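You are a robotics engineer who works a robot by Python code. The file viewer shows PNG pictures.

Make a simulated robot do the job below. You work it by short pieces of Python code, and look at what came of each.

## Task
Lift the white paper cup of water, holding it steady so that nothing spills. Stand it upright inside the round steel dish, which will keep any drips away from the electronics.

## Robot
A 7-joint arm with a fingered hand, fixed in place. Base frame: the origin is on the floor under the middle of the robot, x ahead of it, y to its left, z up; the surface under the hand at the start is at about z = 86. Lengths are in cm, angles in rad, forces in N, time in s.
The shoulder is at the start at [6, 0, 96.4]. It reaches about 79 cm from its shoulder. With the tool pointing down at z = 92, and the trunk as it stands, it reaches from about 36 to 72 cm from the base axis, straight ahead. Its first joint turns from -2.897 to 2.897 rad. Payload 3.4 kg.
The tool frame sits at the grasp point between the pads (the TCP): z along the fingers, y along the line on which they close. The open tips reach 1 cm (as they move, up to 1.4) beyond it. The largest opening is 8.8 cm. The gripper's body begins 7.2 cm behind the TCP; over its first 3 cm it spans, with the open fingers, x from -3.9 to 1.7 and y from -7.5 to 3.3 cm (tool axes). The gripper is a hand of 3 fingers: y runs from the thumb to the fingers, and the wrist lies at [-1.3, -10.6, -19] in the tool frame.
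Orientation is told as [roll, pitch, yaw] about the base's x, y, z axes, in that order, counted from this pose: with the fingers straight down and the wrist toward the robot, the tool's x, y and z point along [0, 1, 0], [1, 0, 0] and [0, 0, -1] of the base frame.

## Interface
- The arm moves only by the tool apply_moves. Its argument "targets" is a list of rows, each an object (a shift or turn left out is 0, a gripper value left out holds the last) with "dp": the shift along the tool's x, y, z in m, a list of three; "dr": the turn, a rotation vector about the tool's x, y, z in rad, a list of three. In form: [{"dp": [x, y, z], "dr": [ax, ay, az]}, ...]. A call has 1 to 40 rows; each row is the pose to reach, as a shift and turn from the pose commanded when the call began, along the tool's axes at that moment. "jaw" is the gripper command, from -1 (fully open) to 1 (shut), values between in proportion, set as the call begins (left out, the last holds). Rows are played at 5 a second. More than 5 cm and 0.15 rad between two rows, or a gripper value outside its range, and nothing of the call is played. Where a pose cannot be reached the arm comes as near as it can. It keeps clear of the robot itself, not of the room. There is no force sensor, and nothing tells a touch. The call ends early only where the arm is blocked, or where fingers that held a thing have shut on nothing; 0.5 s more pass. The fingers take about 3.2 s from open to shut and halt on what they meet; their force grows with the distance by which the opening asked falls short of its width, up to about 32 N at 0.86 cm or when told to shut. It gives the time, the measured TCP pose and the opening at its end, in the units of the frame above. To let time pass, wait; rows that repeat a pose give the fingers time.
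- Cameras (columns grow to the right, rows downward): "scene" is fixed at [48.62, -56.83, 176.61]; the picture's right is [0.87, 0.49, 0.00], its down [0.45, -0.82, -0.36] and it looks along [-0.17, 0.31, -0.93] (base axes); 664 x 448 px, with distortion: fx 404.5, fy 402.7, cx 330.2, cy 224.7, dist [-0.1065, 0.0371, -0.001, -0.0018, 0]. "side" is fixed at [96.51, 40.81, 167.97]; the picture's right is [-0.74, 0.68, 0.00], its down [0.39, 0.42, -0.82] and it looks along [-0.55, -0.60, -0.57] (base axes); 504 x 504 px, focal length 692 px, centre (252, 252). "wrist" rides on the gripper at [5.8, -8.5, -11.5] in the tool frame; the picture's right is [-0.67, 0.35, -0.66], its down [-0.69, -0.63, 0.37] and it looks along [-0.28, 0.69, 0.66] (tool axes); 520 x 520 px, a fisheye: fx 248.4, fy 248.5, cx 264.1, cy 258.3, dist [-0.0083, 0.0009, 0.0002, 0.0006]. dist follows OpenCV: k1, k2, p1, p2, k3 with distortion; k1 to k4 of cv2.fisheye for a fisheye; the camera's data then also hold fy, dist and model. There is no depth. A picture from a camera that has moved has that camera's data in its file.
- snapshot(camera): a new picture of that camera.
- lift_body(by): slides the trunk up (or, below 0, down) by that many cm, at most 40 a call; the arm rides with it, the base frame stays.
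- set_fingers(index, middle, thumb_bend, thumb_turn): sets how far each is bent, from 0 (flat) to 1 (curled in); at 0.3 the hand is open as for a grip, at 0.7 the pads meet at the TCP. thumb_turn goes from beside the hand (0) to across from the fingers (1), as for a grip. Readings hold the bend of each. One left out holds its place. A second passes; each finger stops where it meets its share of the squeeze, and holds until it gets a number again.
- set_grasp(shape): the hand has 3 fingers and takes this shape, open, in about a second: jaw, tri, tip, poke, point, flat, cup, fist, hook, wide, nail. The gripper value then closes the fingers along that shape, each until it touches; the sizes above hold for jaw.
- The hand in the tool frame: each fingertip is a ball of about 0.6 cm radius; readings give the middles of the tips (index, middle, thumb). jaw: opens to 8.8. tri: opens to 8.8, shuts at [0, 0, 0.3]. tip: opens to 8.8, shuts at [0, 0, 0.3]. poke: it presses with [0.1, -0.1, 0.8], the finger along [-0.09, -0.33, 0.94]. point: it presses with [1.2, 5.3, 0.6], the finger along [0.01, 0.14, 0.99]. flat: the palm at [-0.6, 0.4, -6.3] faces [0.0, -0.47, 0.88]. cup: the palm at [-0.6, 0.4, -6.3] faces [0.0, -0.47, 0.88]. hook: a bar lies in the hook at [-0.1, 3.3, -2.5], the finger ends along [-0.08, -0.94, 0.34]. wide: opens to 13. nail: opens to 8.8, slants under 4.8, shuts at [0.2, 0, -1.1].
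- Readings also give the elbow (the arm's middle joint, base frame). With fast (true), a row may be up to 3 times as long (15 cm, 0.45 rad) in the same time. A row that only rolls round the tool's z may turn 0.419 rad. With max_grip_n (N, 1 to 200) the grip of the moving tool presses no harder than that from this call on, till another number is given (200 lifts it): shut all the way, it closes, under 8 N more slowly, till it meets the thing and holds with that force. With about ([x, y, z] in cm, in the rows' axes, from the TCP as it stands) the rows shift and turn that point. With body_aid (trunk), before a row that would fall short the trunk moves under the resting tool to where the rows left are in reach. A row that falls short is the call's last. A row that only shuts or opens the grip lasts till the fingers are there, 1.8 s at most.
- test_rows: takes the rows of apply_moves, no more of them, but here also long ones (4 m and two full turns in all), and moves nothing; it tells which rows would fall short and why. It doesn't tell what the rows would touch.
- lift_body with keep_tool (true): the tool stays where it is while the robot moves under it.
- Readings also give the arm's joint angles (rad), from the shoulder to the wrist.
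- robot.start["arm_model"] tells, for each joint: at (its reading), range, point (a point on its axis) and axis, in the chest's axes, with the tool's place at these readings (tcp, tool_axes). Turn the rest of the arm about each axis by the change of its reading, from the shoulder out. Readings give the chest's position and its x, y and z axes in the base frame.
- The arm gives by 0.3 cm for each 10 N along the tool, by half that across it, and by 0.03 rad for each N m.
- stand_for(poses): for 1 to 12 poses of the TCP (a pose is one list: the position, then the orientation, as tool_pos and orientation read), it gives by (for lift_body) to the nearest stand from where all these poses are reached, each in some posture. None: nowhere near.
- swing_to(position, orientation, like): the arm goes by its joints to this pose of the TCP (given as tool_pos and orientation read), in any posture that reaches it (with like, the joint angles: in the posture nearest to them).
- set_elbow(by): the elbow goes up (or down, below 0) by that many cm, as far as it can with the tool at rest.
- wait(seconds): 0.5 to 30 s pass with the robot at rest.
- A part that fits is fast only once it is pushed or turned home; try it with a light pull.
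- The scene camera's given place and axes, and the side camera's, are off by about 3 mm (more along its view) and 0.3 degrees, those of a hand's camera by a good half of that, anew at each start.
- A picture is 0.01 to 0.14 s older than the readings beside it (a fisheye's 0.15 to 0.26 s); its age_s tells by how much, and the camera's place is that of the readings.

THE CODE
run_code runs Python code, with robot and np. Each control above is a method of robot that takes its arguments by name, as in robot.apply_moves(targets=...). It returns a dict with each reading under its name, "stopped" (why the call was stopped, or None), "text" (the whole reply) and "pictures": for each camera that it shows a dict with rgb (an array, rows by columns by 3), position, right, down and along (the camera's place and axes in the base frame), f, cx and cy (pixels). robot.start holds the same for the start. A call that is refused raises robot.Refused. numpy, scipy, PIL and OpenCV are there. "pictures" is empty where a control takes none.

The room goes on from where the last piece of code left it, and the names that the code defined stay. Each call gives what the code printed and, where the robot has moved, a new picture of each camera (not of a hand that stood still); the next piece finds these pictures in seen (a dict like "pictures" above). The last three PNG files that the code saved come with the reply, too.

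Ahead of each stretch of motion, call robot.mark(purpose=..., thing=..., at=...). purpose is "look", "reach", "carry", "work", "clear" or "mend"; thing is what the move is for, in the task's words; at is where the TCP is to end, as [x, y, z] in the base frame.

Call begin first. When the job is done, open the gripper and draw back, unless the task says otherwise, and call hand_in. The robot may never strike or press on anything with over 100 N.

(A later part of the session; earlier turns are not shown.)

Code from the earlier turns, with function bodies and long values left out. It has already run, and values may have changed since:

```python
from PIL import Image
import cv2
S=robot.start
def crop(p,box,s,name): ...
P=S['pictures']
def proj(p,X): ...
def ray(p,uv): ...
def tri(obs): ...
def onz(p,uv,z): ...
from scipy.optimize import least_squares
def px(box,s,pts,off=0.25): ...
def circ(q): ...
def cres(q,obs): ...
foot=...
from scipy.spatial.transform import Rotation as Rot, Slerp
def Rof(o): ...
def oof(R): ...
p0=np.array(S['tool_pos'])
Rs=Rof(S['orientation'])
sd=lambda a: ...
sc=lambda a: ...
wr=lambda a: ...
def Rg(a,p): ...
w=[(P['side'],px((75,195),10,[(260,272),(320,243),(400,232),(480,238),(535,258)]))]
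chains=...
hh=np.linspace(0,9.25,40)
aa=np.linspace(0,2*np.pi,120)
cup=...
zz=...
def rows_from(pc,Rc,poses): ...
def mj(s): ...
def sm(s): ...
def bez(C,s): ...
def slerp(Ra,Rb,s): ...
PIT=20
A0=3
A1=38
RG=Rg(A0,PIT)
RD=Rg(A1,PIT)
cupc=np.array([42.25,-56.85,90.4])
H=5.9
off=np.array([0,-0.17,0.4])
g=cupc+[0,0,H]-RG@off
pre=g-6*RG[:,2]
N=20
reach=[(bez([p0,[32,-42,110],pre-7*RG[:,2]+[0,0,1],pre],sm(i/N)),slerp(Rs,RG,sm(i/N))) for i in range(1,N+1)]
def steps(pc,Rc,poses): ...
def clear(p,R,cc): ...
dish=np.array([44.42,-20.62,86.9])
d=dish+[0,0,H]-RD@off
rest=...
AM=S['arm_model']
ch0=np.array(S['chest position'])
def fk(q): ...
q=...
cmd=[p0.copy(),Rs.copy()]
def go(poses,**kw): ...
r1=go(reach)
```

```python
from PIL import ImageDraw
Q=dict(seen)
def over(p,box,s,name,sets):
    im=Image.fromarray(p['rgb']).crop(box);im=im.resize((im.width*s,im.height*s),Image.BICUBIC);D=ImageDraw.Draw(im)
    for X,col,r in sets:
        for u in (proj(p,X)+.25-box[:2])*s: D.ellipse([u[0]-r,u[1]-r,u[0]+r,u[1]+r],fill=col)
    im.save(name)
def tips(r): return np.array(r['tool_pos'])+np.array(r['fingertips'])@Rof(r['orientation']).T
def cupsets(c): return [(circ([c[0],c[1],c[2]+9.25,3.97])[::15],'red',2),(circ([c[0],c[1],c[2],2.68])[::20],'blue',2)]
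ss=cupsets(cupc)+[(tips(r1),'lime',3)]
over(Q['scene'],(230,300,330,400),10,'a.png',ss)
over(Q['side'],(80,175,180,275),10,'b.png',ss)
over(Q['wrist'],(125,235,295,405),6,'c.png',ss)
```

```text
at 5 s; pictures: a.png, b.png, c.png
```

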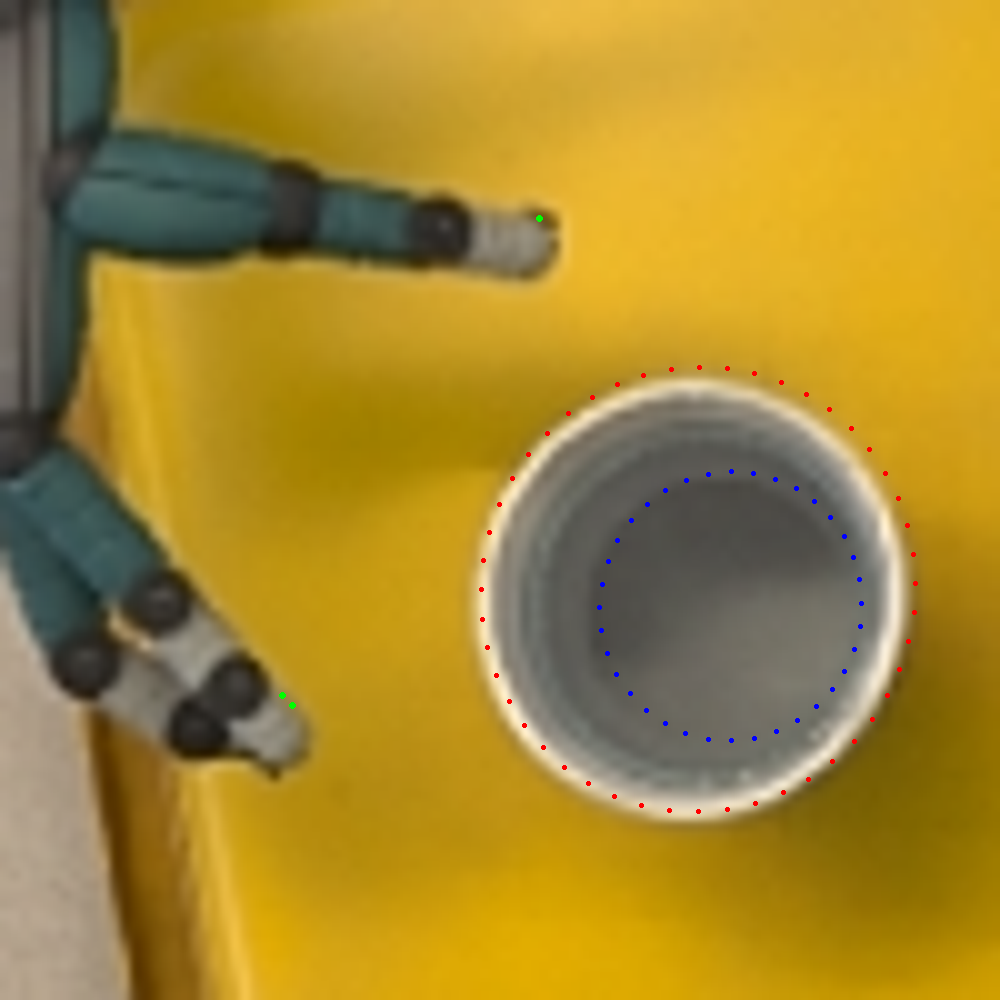

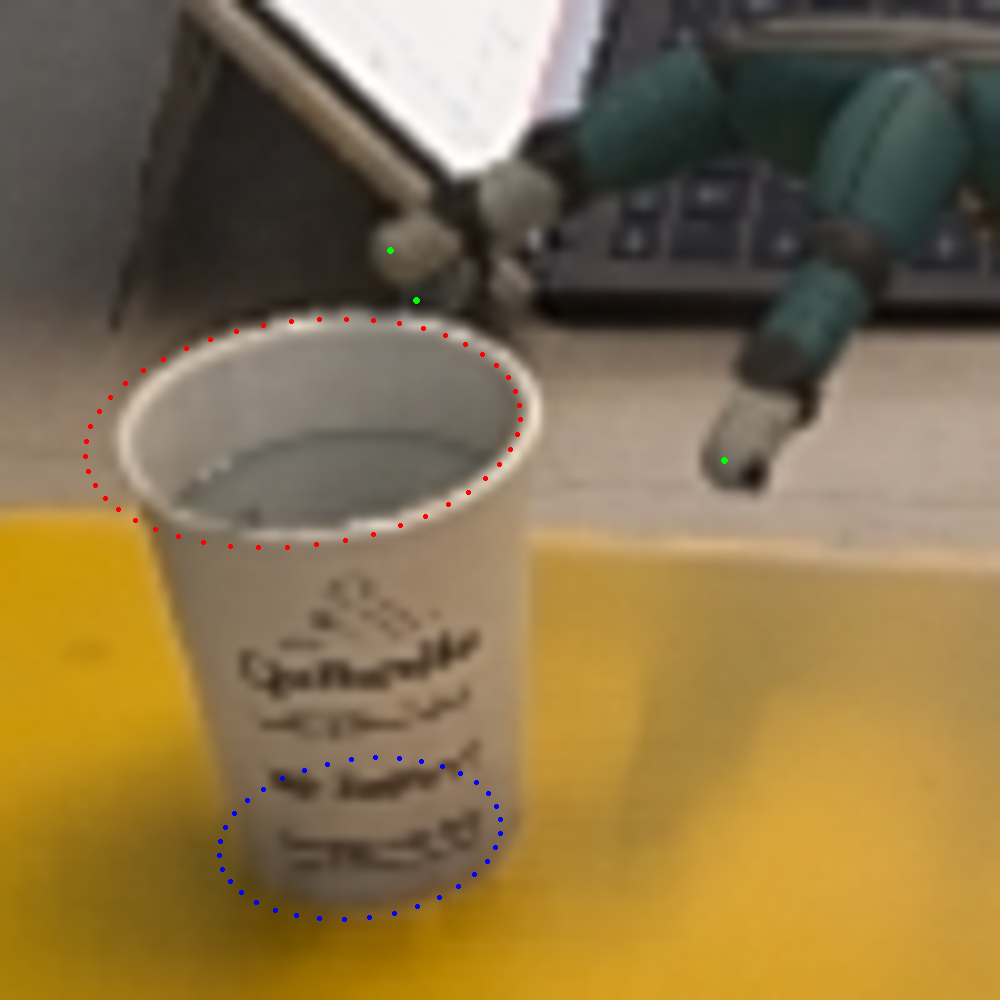

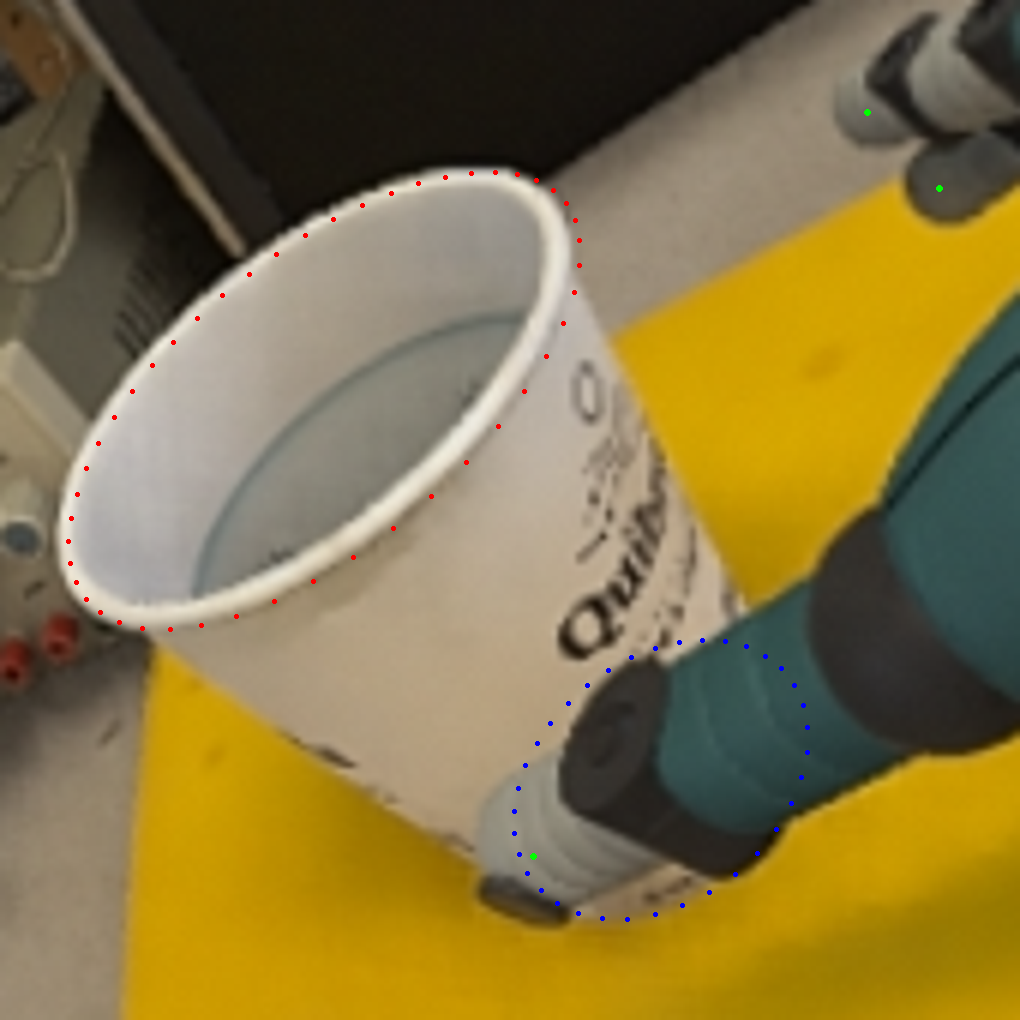

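```python
T=tips(r1)
osc=(px((230,300),10,[(277,735),(524,245)])-proj(Q['scene'],T[[0,2]])).mean(0)
osd=(px((80,175),10,[(405,247),(737,458)])-proj(Q['side'],T[[0,2]])).mean(0)
print(osc,osd)
# centre line of the rolled rim
def ridge(p,q,w=0.9,n=36):
    g_=p['rgb'].astype(np.float32).min(2);out=[]
    from scipy.ndimage import map_coordinates
    C=proj(p,circ(q))
    for i in range(0,720,720//n):
        t=C[(i+3)%719]-C[i-3];t/=np.linalg.norm(t);nn=np.array([t[1],-t[0]])
        s=np.linspace(-w,w,61);U=C[i]+s[:,None]*nn
        v=map_coordinates(g_,[U[:,1],U[:,0]],order=3);k=v.argmax()
        if 0<k<60: out.append(U[k]+.25)
    return np.array(out)
rs=ridge(Q['scene'],[42.25,-57.05,99.65,3.85],2.5);rd=ridge(Q['side'],[41.7,-56.8,99.6,3.85],2.5);rw=ridge(Q['wrist'],[42.25,-56.85,99.8,3.85],3.5);rw0=ridge(P['wrist'],[42.37,-56.88,99.6,3.85],2.5)
obs=[(Q['scene'],rs-osc),(Q['side'],rd-osd),(Q['wrist'],rw),(P['wrist'],rw0)]
for sub in ([0,1,2],[0,1],[0,2],[1,2],[2,3],[0,1,2,3]):
    r=least_squares(cres,[42,-57,99.5,4],args=([obs[i] for i in sub],),loss='soft_l1',f_scale=.1);print(sub,r.x.round(2),np.abs(r.fun).mean().round(3))
print('dish floor',tri([(P['scene'],px((350,185),10,(385,430))-osc*0.8),(P['side'],px((180,320),8,(425,453))-osd),(P['wrist'],px((125,215),8,(386,450)))]))
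q=least_squares(lambda q:cres([q[0],q[1],99.85,q[2]],[obs[1]]),[42,-57,4]).x
print(q,least_squares(lambda w:cres([q[0],q[1],w[0],2.68],[(foot[0][0],foot[0][1]-osd)]),[91]).x)
```

```text
[-1.5380981   2.83982566] [ 1.33416428 -0.32233539]
[0, 1, 2] [ 42.2  -56.54  99.84   3.74] 0.073
[0, 1] [ 42.19 -56.5   99.82   3.73] 0.023
[0, 2] [ 42.15 -56.6   99.89   3.74] 0.07
[1, 2] [ 42.21 -56.63  99.82   3.75] 0.091
[2, 3] [ 42.18 -56.64  99.81   3.76] 0.107
[0, 1, 2, 3] [ 42.17 -56.54  99.82   3.74] 0.074
dish floor (array([ 44.49131903, -20.41083726,  87.13572713]), [array([0.1, 0.4]), array([ 0.6, -0.1]), array([ 0.1, -0.2])])
[ 42.21981167 -56.45282775   3.71403885] [90.77900037]
at 5 s; pictures: none, as the robot has not moved
```

```python
pm=np.array(r1['tool_pos']);Rm=Rof(r1['orientation'])
def ontool(uv,x):
    dd=Rm.T@ray(Q['scene'],px((230,300),10,uv)-osc)[0];o=Rm.T@(Q['scene']['position']-pm)
    return tuple((o+dd*(x-o[0])/dd[0]).round(2).tolist())
chains={'thumb':[(ontool((524,245),0),.6),(ontool((440,233),.1),.66),(ontool((290,207),.3),.85),(ontool((170,195),.45),1.15),(ontool((70,180),.6),.9)],
'idx':[(ontool((277,735),.53),.58),(ontool((235,687),.6),.6),(ontool((160,603),.7),.66),(ontool((10,445),.8),.85)],
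'mid':[((-.87,4.95,.25),.6),(ontool((200,727),-1.1),.6),(ontool((85,663),-1.3),.68),((-1.4,2.3,-6.5),.9)]}
print(chains)
cupc=np.array([42.2,-56.55,90.7])
for H_,oy,oz in [(5.8,-.15,.4),(5.8,-.15,0),(5.8,-.15,-.3)]:
    c=(cup-[0,0,H_])@RG+[0,oy,oz];o={}
    for n,ch in chains.items():
        m=9
        for (A,ra),(B,rb) in zip(ch,ch[1:]):
            for s in np.linspace(0,1,6):
                X=np.array(A)*(1-s)+np.array(B)*s;dd=np.linalg.norm(c-X,axis=1).min()-(ra*(1-s)+rb*s)
                if dd<m:m=dd;zz=X[2]
        o[n]=(round(float(m),2),round(float(zz),1))
    print(H_,oy,oz,o)
```

```text
{'thumb': [((0.0, -5.02, 0.13), 0.6), ((0.1, -4.47, -1.43), 0.66), ((0.3, -3.56, -4.22), 0.85), ((0.45, -2.7, -6.32), 1.15), ((0.6, -2.08, -8.09), 0.9)], 'idx': [((0.53, 4.97, 0.23), 0.58), ((0.6, 4.54, -0.9), 0.6), ((0.7, 3.83, -2.88), 0.66), ((0.8, 2.58, -6.7), 0.85)], 'mid': [((-0.87, 4.95, 0.25), 0.6), ((-1.1, 5.56, -0.81), 0.6), ((-1.3, 5.49, -3.26), 0.68), ((-1.4, 2.3, -6.5), 0.9)]}
5.8 -0.15 0.4 {'thumb': (0.48, -2.0), 'idx': (0.56, -2.1), 'mid': (1.21, 0.2)}
5.8 -0.15 0 {'thumb': (0.34, -2.0), 'idx': (0.41, -2.5), 'mid': (1.21, 0.2)}
5.8 -0.15 -0.3 {'thumb': (0.21, -2.5), 'idx': (0.3, -2.5), 'mid': (1.22, 0.2)}
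at 5 s; pictures: none, as the robot has not moved
```

```python
H=5.8;off=np.array([0,-0.12,0.1])
bias=pm-cmd[0]
g=cupc+[0,0,H]-RG@off-0.7*bias
a=cmd[0].copy();N=7
robot.mark(purpose='reach',thing='white paper cup of water',at=g.round(1).tolist())
r2=go([(bez([a,g-3*RG[:,2],g],sm(i/N)),RG) for i in range(1,N+1)])
print(r2['pictures'].keys())
def views(r,c,boxes):
    ss=cupsets(c)+[(tips(r),'lime',3)];out={}
    for (k,b),n in zip(boxes.items(),'abc'):
        p=robot.snapshot(camera=k)['pictures'][k];out[k]=p
        pp=dict(p)
        o={'scene':osc,'side':osd}.get(k,(0,0));pp['cx']=p['cx']+o[0];pp['cy']=p['cy']+o[1]
        over(pp,b,1000//(b[2]-b[0]),n+'.png',ss)
    return out
V2=views(r2,cupc,{'scene':(235,295,335,395),'side':(80,175,180,275),'wrist':(140,225,340,425)})
```

```text
t: 6.5
tool_pos: [42.02, -56.7, 96.49]
orientation: [1.224, -0.001, -1.52]
grip_width: 8.78
shape: jaw
bend: [0.3, 0.3, 0.3, 0.97]
fingertips: [[0.53, 4.94, 0.22], [-0.87, 4.95, 0.25], [-0.01, -5.0, 0.15]]
joint angles: [1.126, 0.784, -0.143, 1.251, 1.838, 0.635, -0.611]
elbow: [14.48, -18.89, 112.24]
joints allow a turn about the tool's z of: [1.047, -1.222]
trunk travel left (down, up): [-43.7, 15.3]
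chest position: [-0.14, -0.08, 96.32]
chest axes: [[1.0, 0.0, 0.0005], [0.0, 1.0, 0.0004], [-0.0005, -0.0004, 1.0]]
stopped None cmd [ 42.19 -56.6   96.55] [ 1.222  0.    -1.518] rot err [-0.001 -0.002 -0.002]
dict_keys([])
at 6 s; pictures: scene, wrist, side, a.png, b.png, c.png
```

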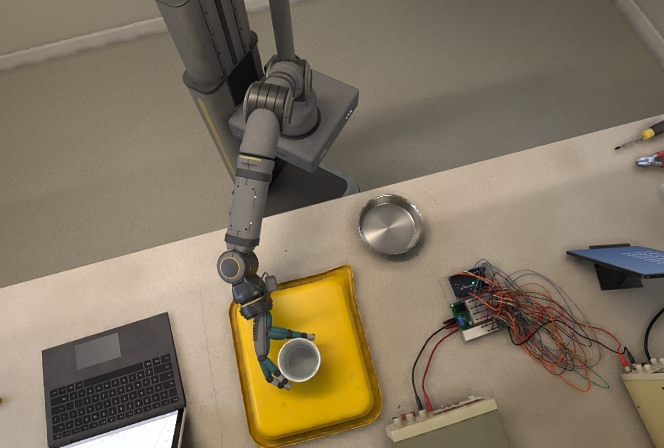

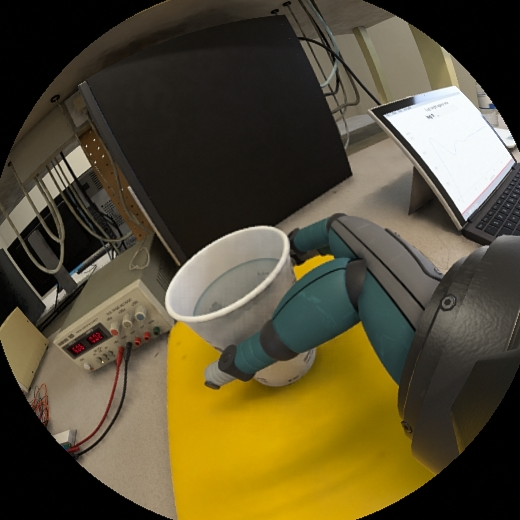

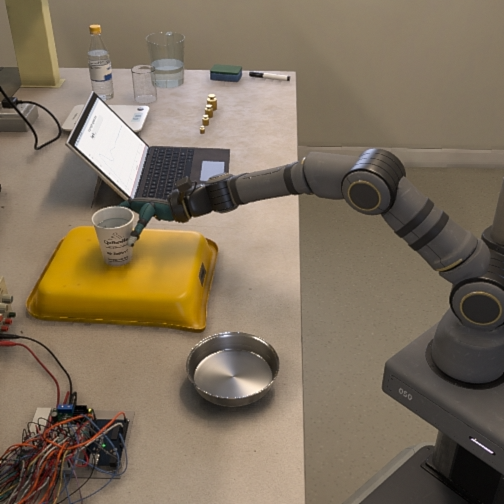

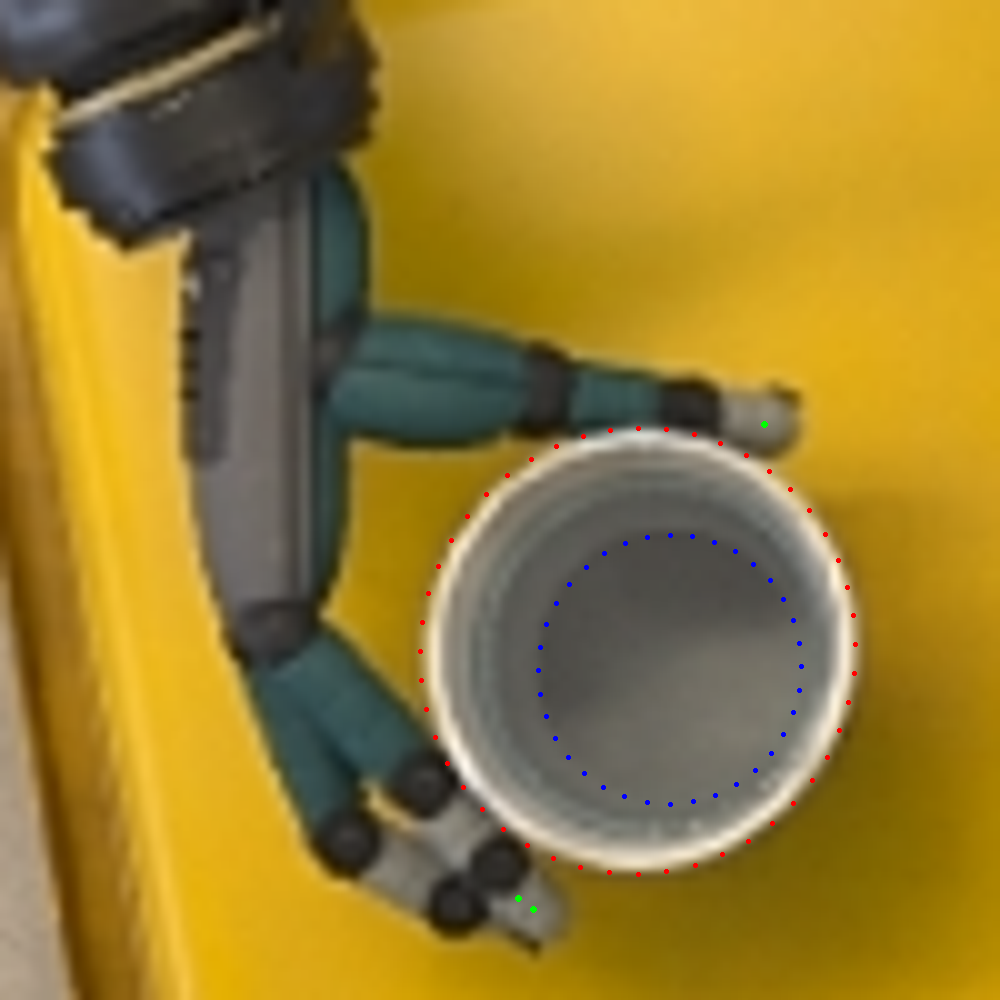

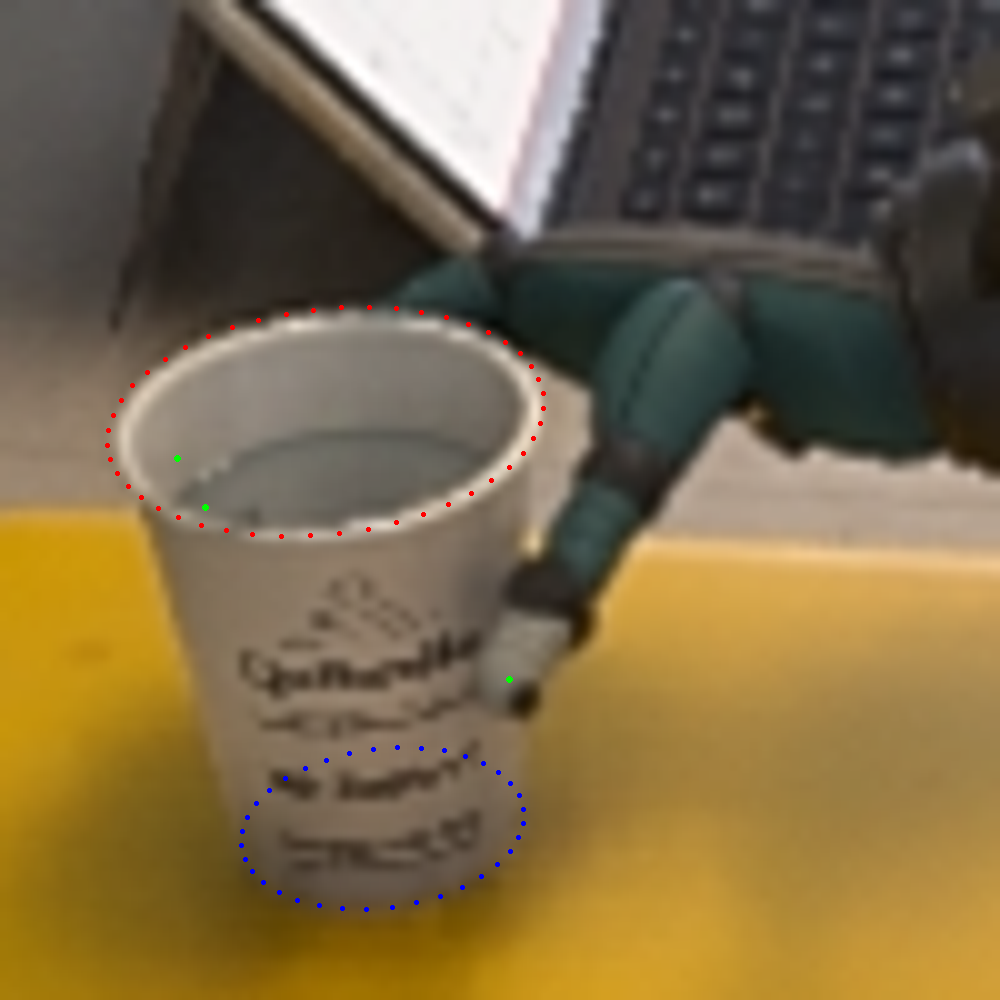

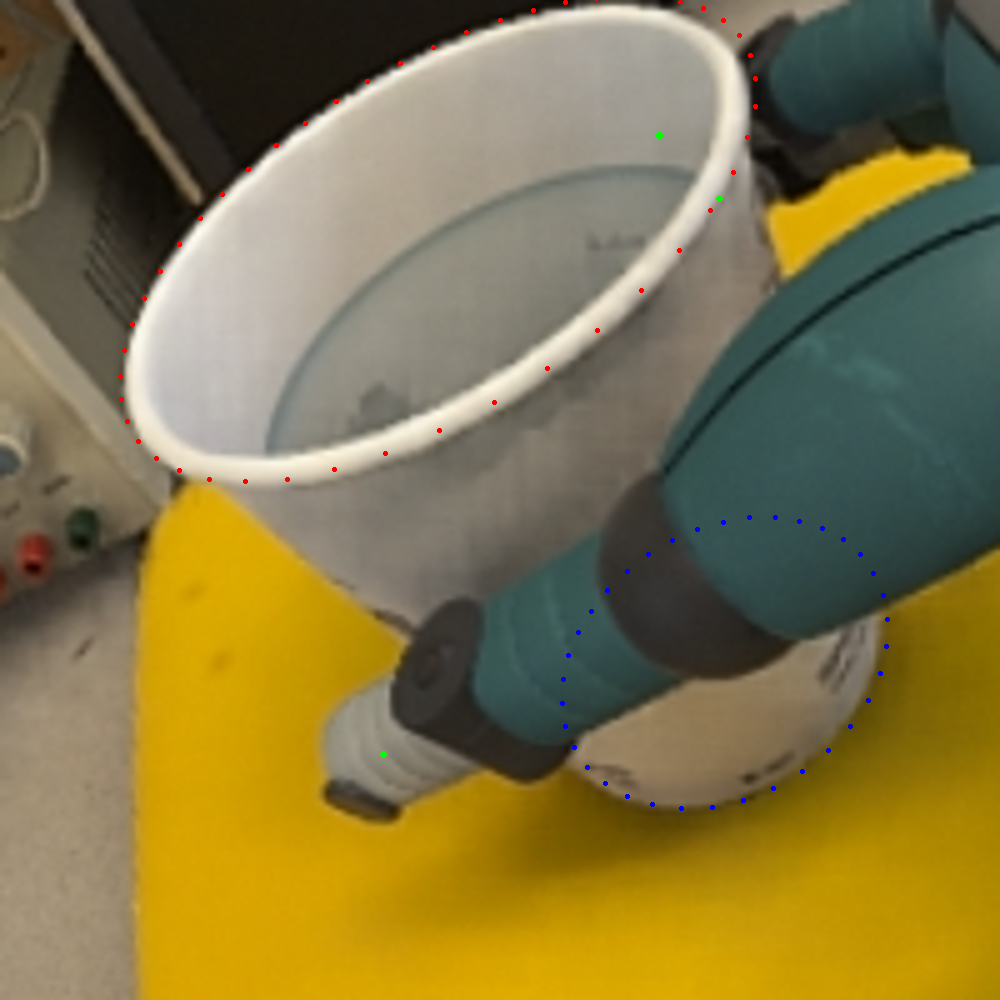

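```python
r3=go([(g,RG)],jaw=1,max_grip_n=6)
V3=views(r3,cupc,{'scene':(235,295,335,395),'side':(80,175,180,275),'wrist':(140,215,340,415)})
```

```text
t: 8.4
tool_pos: [42.0, -56.71, 96.5]
orientation: [1.224, -0.001, -1.52]
grip_width: 6.03
shape: jaw
bend: [0.44, 0.45, 0.41, 0.99]
fingertips: [[0.49, 3.41, 0.32], [-0.92, 3.42, 0.38], [-0.01, -3.73, 0.29]]
joint angles: [1.126, 0.784, -0.143, 1.25, 1.838, 0.635, -0.611]
elbow: [14.48, -18.89, 112.24]
joints allow a turn about the tool's z of: [1.047, -1.222]
trunk travel left (down, up): [-43.7, 15.3]
chest position: [-0.14, -0.08, 96.32]
chest axes: [[1.0, 0.0, 0.0005], [0.0, 1.0, 0.0004], [-0.0005, -0.0004, 1.0]]
stopped None cmd [ 42.19 -56.6   96.55] [ 1.222  0.    -1.518] rot err [-0.001 -0.002 -0.002]
at 8 s; pictures: scene, wrist, side, a.png, b.png, c.png
```

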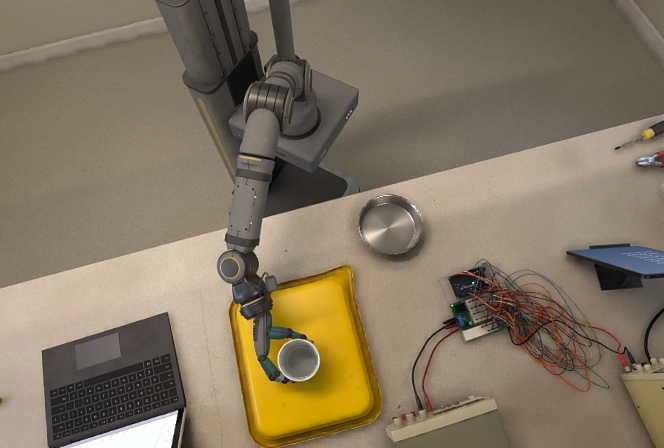

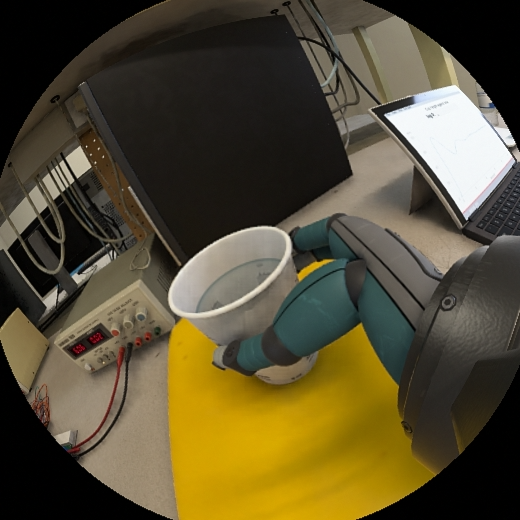

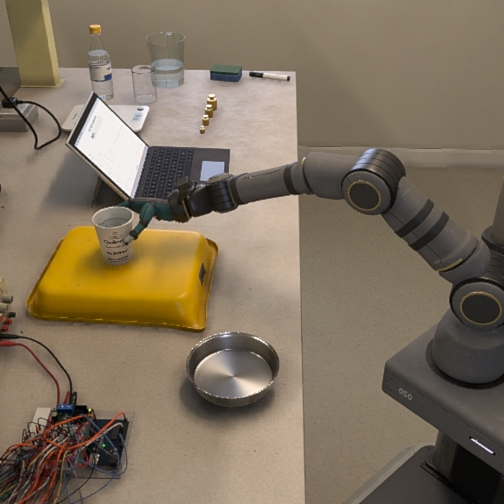

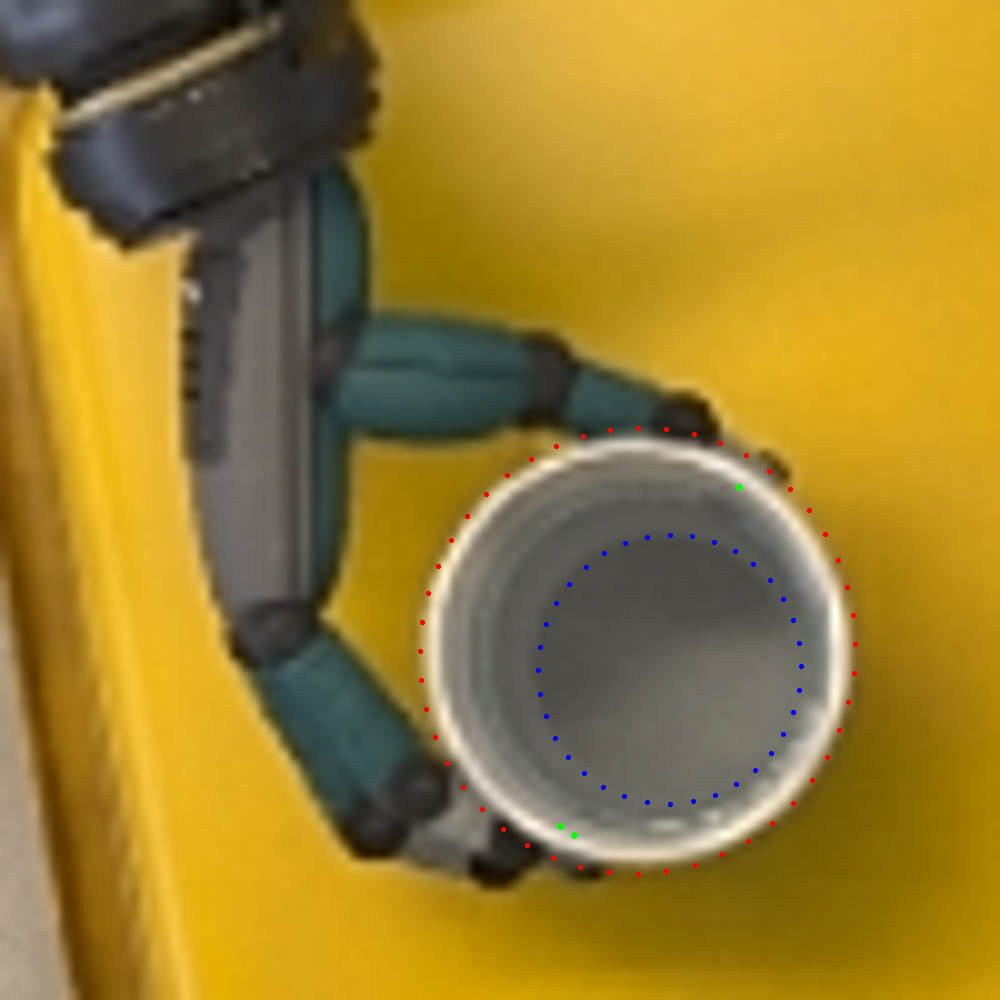

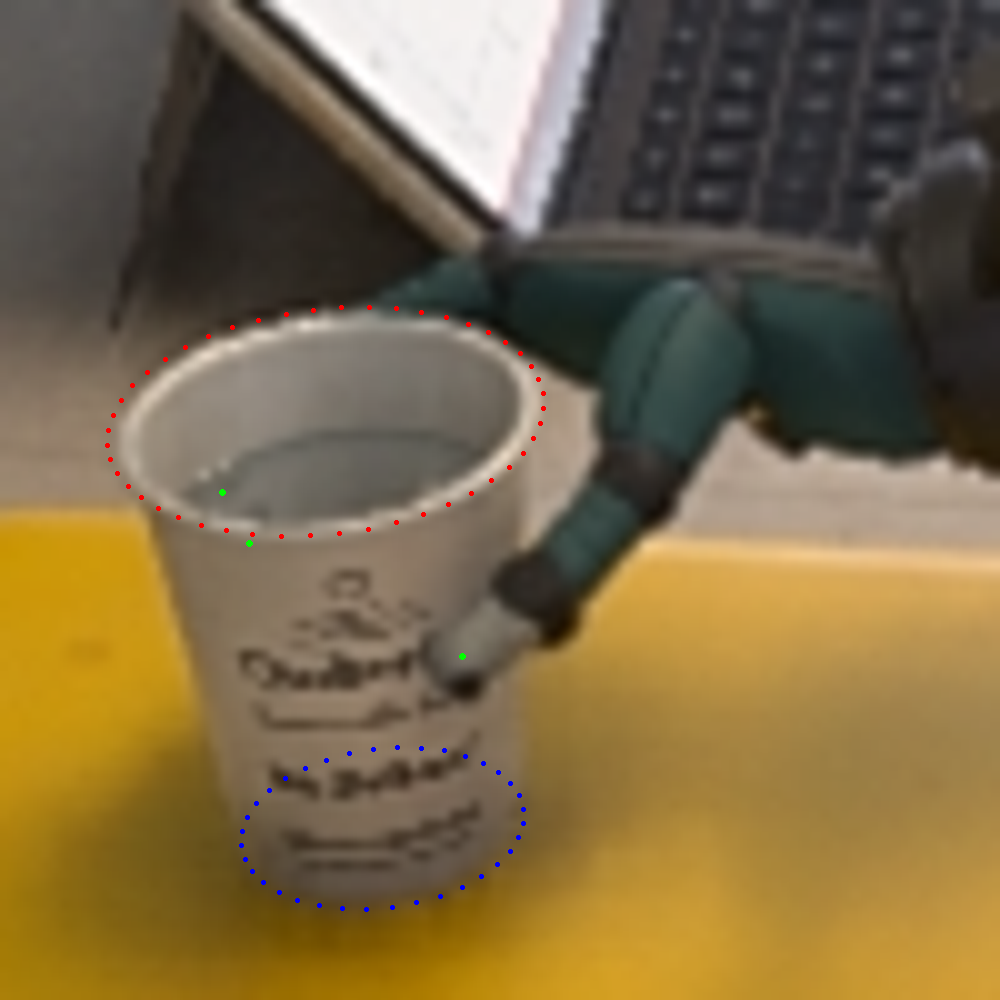

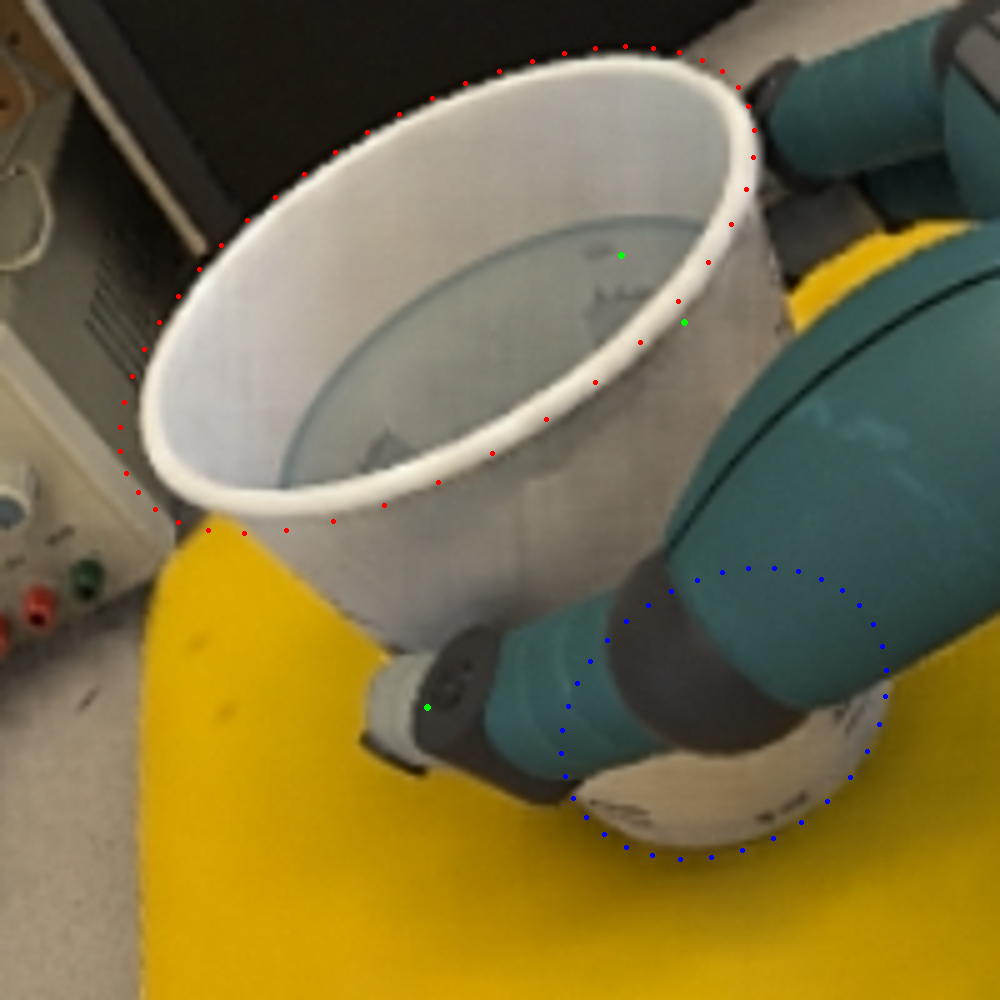

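```python
s=robot.snapshot(camera='wrist');print(s['text'])
pm3=np.array(r3['tool_pos']);Rm3=Rof(r3['orientation'])
dish=np.array([44.5,-20.4,87.1])
foot_t=Rm3.T@(cupc-pm3);print(foot_t)
```

```text
taken
[-5.38391094 -0.15543865  2.16678143]
at 8 s; pictures: none, as the robot has not moved
```

```python
d=dish-RD@foot_t
robot.mark(purpose='carry',thing='white paper cup of water',at=d.round(1).tolist())
N=6
r4=go([(g+np.array([0,0,3.5])*sm(i/N),RG) for i in range(1,N+1)])
c4=np.array(r4['tool_pos'])+Rof(r4['orientation'])@foot_t;print(c4)
V4=views(r4,c4,{'scene':(235,295,335,395),'side':(80,175,180,275),'wrist':(140,215,340,415)})
```

```text
t: 10.2
tool_pos: [42.17, -56.69, 99.95]
orientation: [1.224, -0.001, -1.52]
grip_width: 5.48
shape: jaw
bend: [0.46, 0.47, 0.44, 0.99]
fingertips: [[0.44, 3.31, 0.28], [-1.01, 3.17, 0.28], [0.11, -3.5, 0.27]]
joint angles: [1.112, 0.737, -0.169, 1.213, 1.73, 0.63, -0.466]
elbow: [14.3, -18.13, 113.14]
joints allow a turn about the tool's z of: [0.873, -1.222]
trunk travel left (down, up): [-43.7, 15.3]
chest position: [-0.13, -0.09, 96.32]
chest axes: [[1.0, 0.0, 0.0004], [0.0, 1.0, 0.0005], [-0.0004, -0.0005, 1.0]]
stopped None cmd [ 42.19 -56.6  100.05] [ 1.222  0.    -1.518] rot err [-0.001 -0.002 -0.002]
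[ 42.37 -56.53  94.15]
at 10 s; pictures: scene, wrist, side, a.png, b.png, c.png
```

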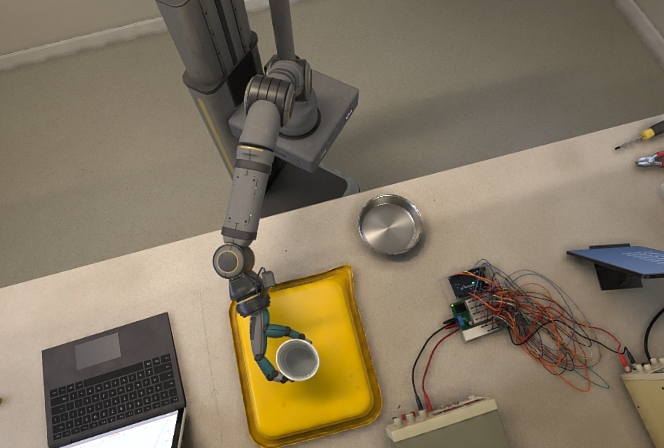

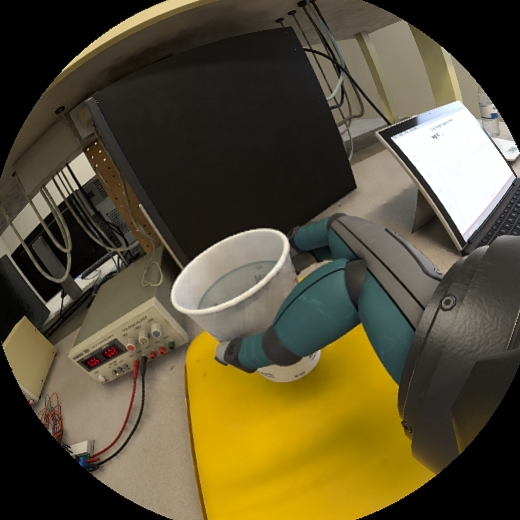

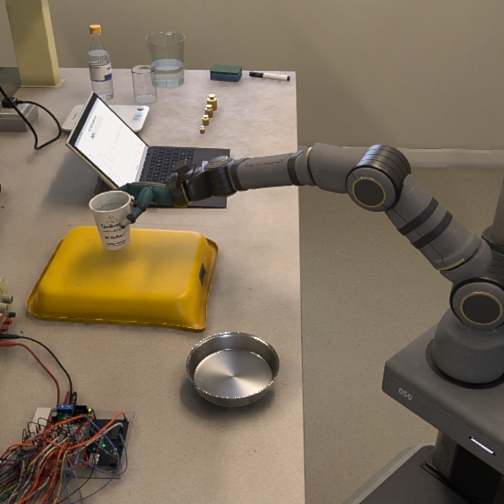

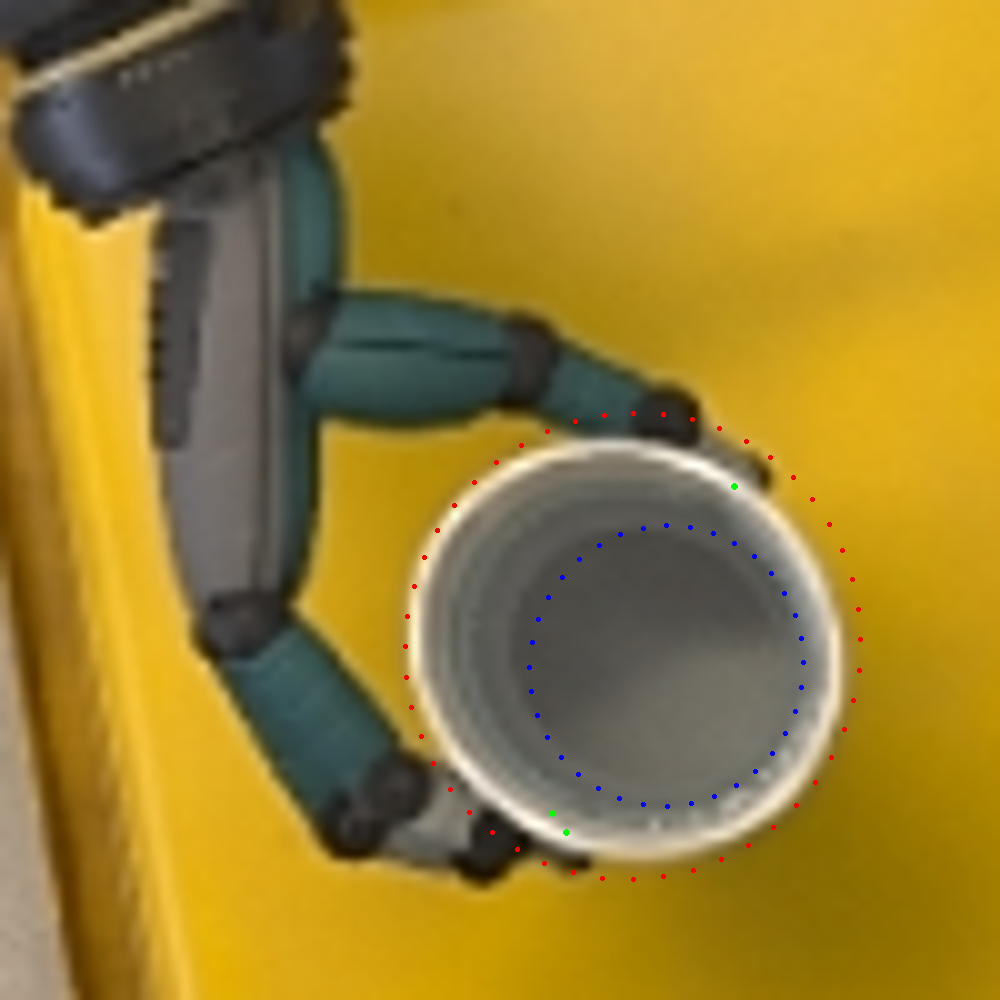

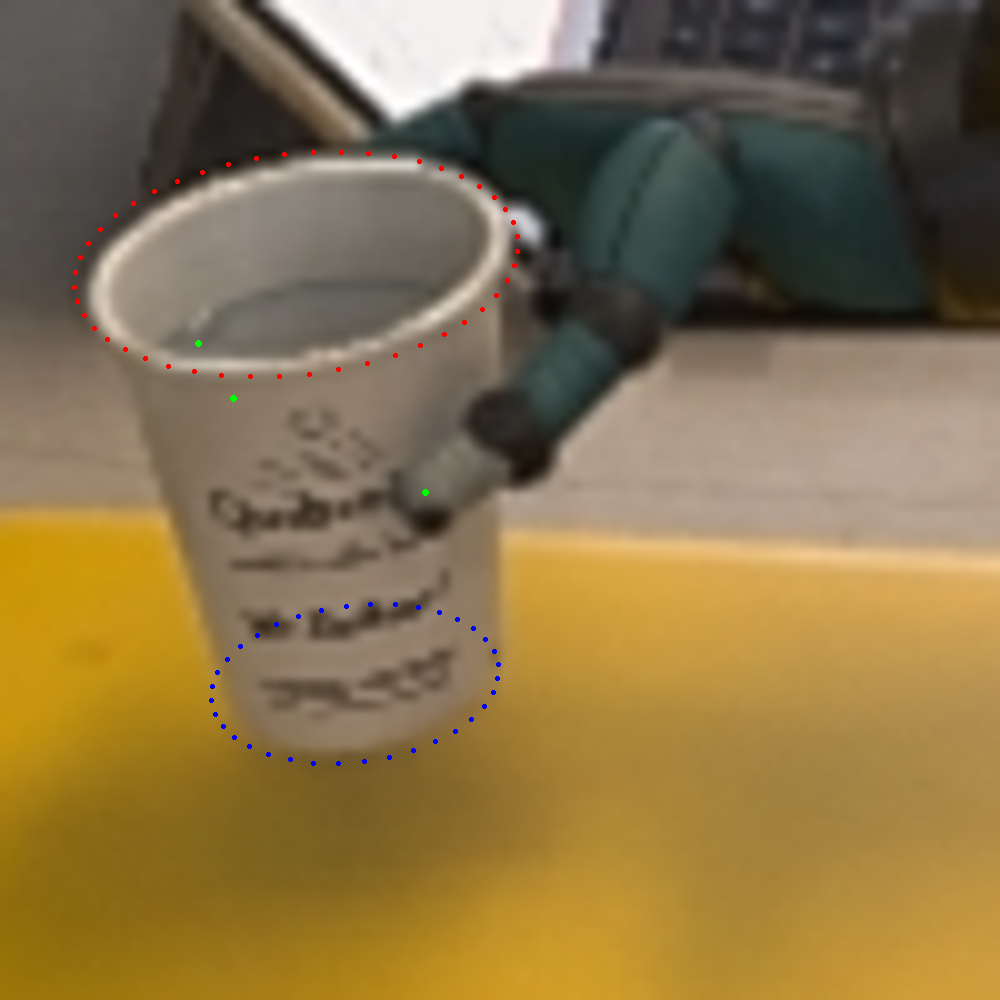

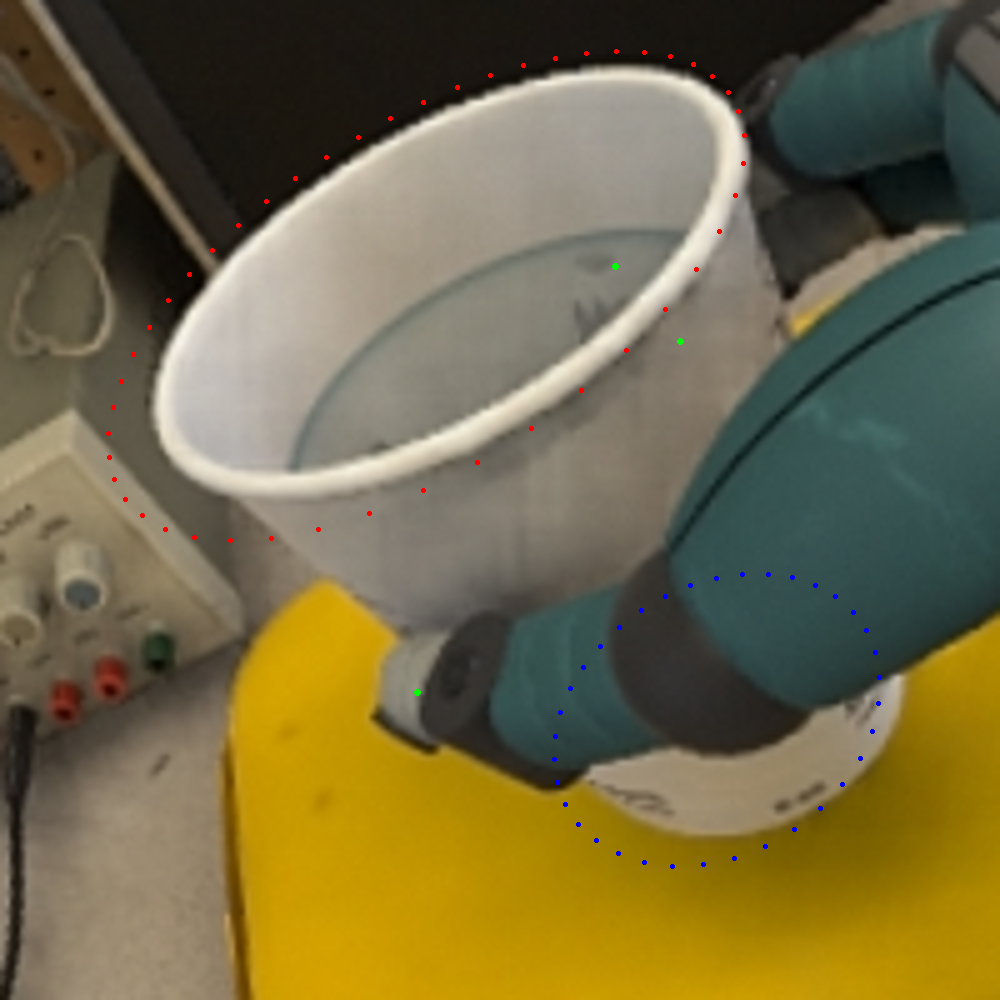

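```python
import time
w1=V4['wrist']['rgb'];w2=robot.snapshot(camera='wrist')['pictures']['wrist']['rgb']
for nm,b in dict(rimL=(165,270,205,320),thumb=(205,335,250,380),rimR=(260,222,295,262)).items():
    f=lambda w:cv2.cvtColor(w,cv2.COLOR_RGB2GRAY)[b[1]:b[3],b[0]:b[2]].astype(np.float32)
    for lab,wa,wb in (('since lift',w1,w2),):
        M=np.eye(2,3,dtype=np.float32);print(nm,lab,cv2.findTransformECC(f(wa),f(wb),M,cv2.MOTION_TRANSLATION)[1][:,2])
a=cmd[0].copy();dh=d+[0,0,1.5];N=28
C=[a,a+[0.3,8,1],d+[0,-6,9],d+[0,0,9.5],d+[0,0,6],dh]
carry=[]
for i in range(1,N+1):
    p=bez(C,sm(i/N));fr=(p[1]-a[1])/(dh[1]-a[1]);carry.append((p,Rg(A0+(A1-A0)*fr,PIT)))
F=np.array([p+R@foot_t for p,R in carry]);print(F.round(1)[1::2])
FF=np.vstack([F[:1]*0+a+RG@foot_t]*2+[F,F[-1:]]);print('max acc cm/s2',np.linalg.norm(np.diff(FF,2,axis=0),axis=1).max()*25,steps(a,RG,carry))
t=robot.test_rows(targets=rows_from(cmd[0],cmd[1],carry+[(d,RD),(d-7*RD[:,2],RD)]));print(t['text'],t.keys())
```

```text
rimL since lift [0.01094622 0.004299  ]
thumb since lift [ 0.00201313 -0.00997083]
rimR since lift [-0.00349875 -0.00795975]
[[ 42.4 -55.8  94.3]
 [ 42.5 -53.8  94.5]
 [ 42.7 -50.2  94.8]
 [ 43.  -45.   95.1]
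 [ 43.5 -38.9  95.4]
 [ 43.8 -32.9  95.5]
 [ 44.2 -27.8  95.4]
 [ 44.4 -24.1  94.8]
 [ 44.5 -21.9  93.8]
 [ 44.5 -20.9  92.5]
 [ 44.5 -20.5  91.1]
 [ 44.5 -20.4  89.8]
 [ 44.5 -20.4  88.9]
 [ 44.5 -20.4  88.6]]
max acc cm/s2 10.644850273098783 (np.float64(3.108604234832525), np.float64(0.05263417129836596))
every row is in reach
fingertips at the last pose, as now bent (base frame): [[41.7, -27.0, 95.7], [41.2, -27.3, 94.3], [37.4, -21.8, 95.3]] dict_keys(['stopped', 'text', 'every row is in reach', 'fingertips at the last pose, as now bent (base frame)', 'pictures'])
at 10 s; pictures: scene, wrist, side
```

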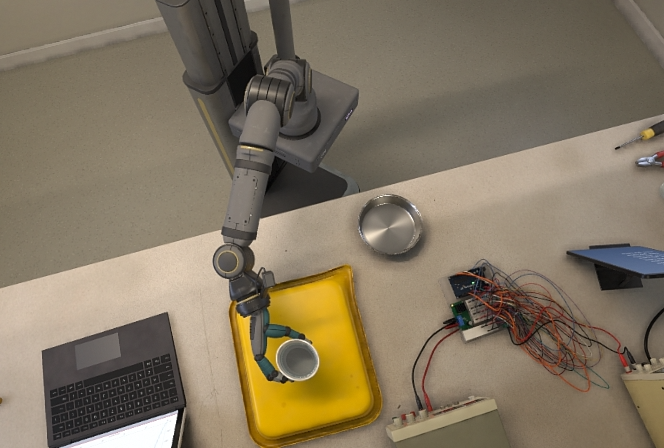

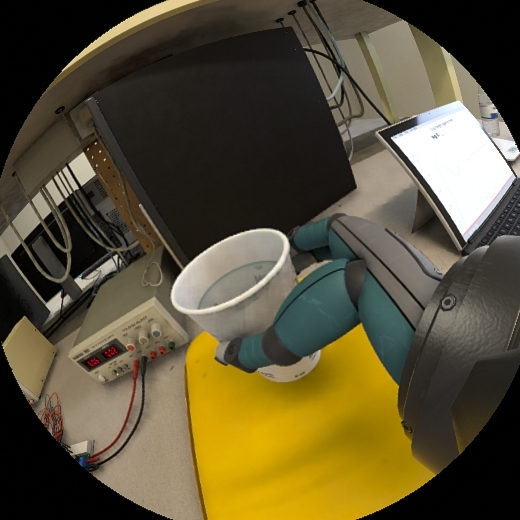

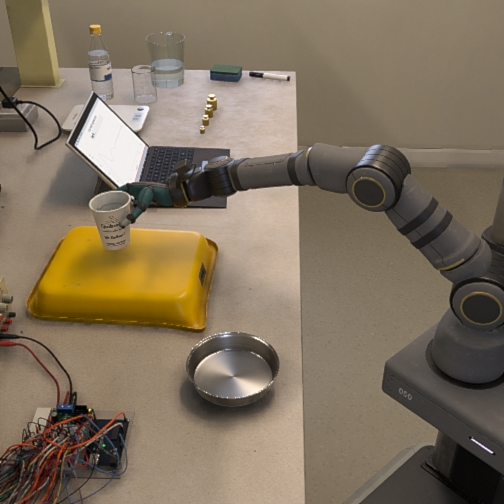

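```python
robot.mark(purpose='carry',thing='white paper cup of water',at=d.round(1).tolist())
r5=go(carry,max_grip_n=4.5)
c5=np.array(r5['tool_pos'])+Rof(r5['orientation'])@foot_t;print(c5)
BX={'scene':(335,165,435,265),'side':(175,290,300,415),'wrist':(140,215,390,465)}
V5=views(r5,c5,BX)
```

```text
t: 16.2
tool_pos: [44.35, -20.72, 94.33]
orientation: [1.222, -0.004, -0.908]
grip_width: 5.35
shape: jaw
bend: [0.46, 0.47, 0.45, 0.99]
fingertips: [[0.51, 3.14, 0.31], [-0.88, 3.16, 0.27], [-0.03, -3.53, 0.2]]
joint angles: [0.913, 0.143, -0.019, 2.316, 1.929, 0.956, -1.126]
elbow: [10.37, -5.71, 121.4]
joints allow a turn about the tool's z of: [3.491, -2.443]
trunk travel left (down, up): [-43.7, 15.3]
chest position: [-0.13, -0.03, 96.32]
chest axes: [[1.0, 0.0, 0.0005], [0.0, 1.0, -0.0001], [-0.0005, 0.0001, 1.0]]
stopped None cmd [ 44.44 -20.64  94.4 ] [ 1.222  0.    -0.908] rot err [-0.003 -0.003 -0.   ]
[ 44.42334319 -20.49499436  88.52917306]
at 16 s; pictures: scene, wrist, side, a.png, b.png, c.png
```

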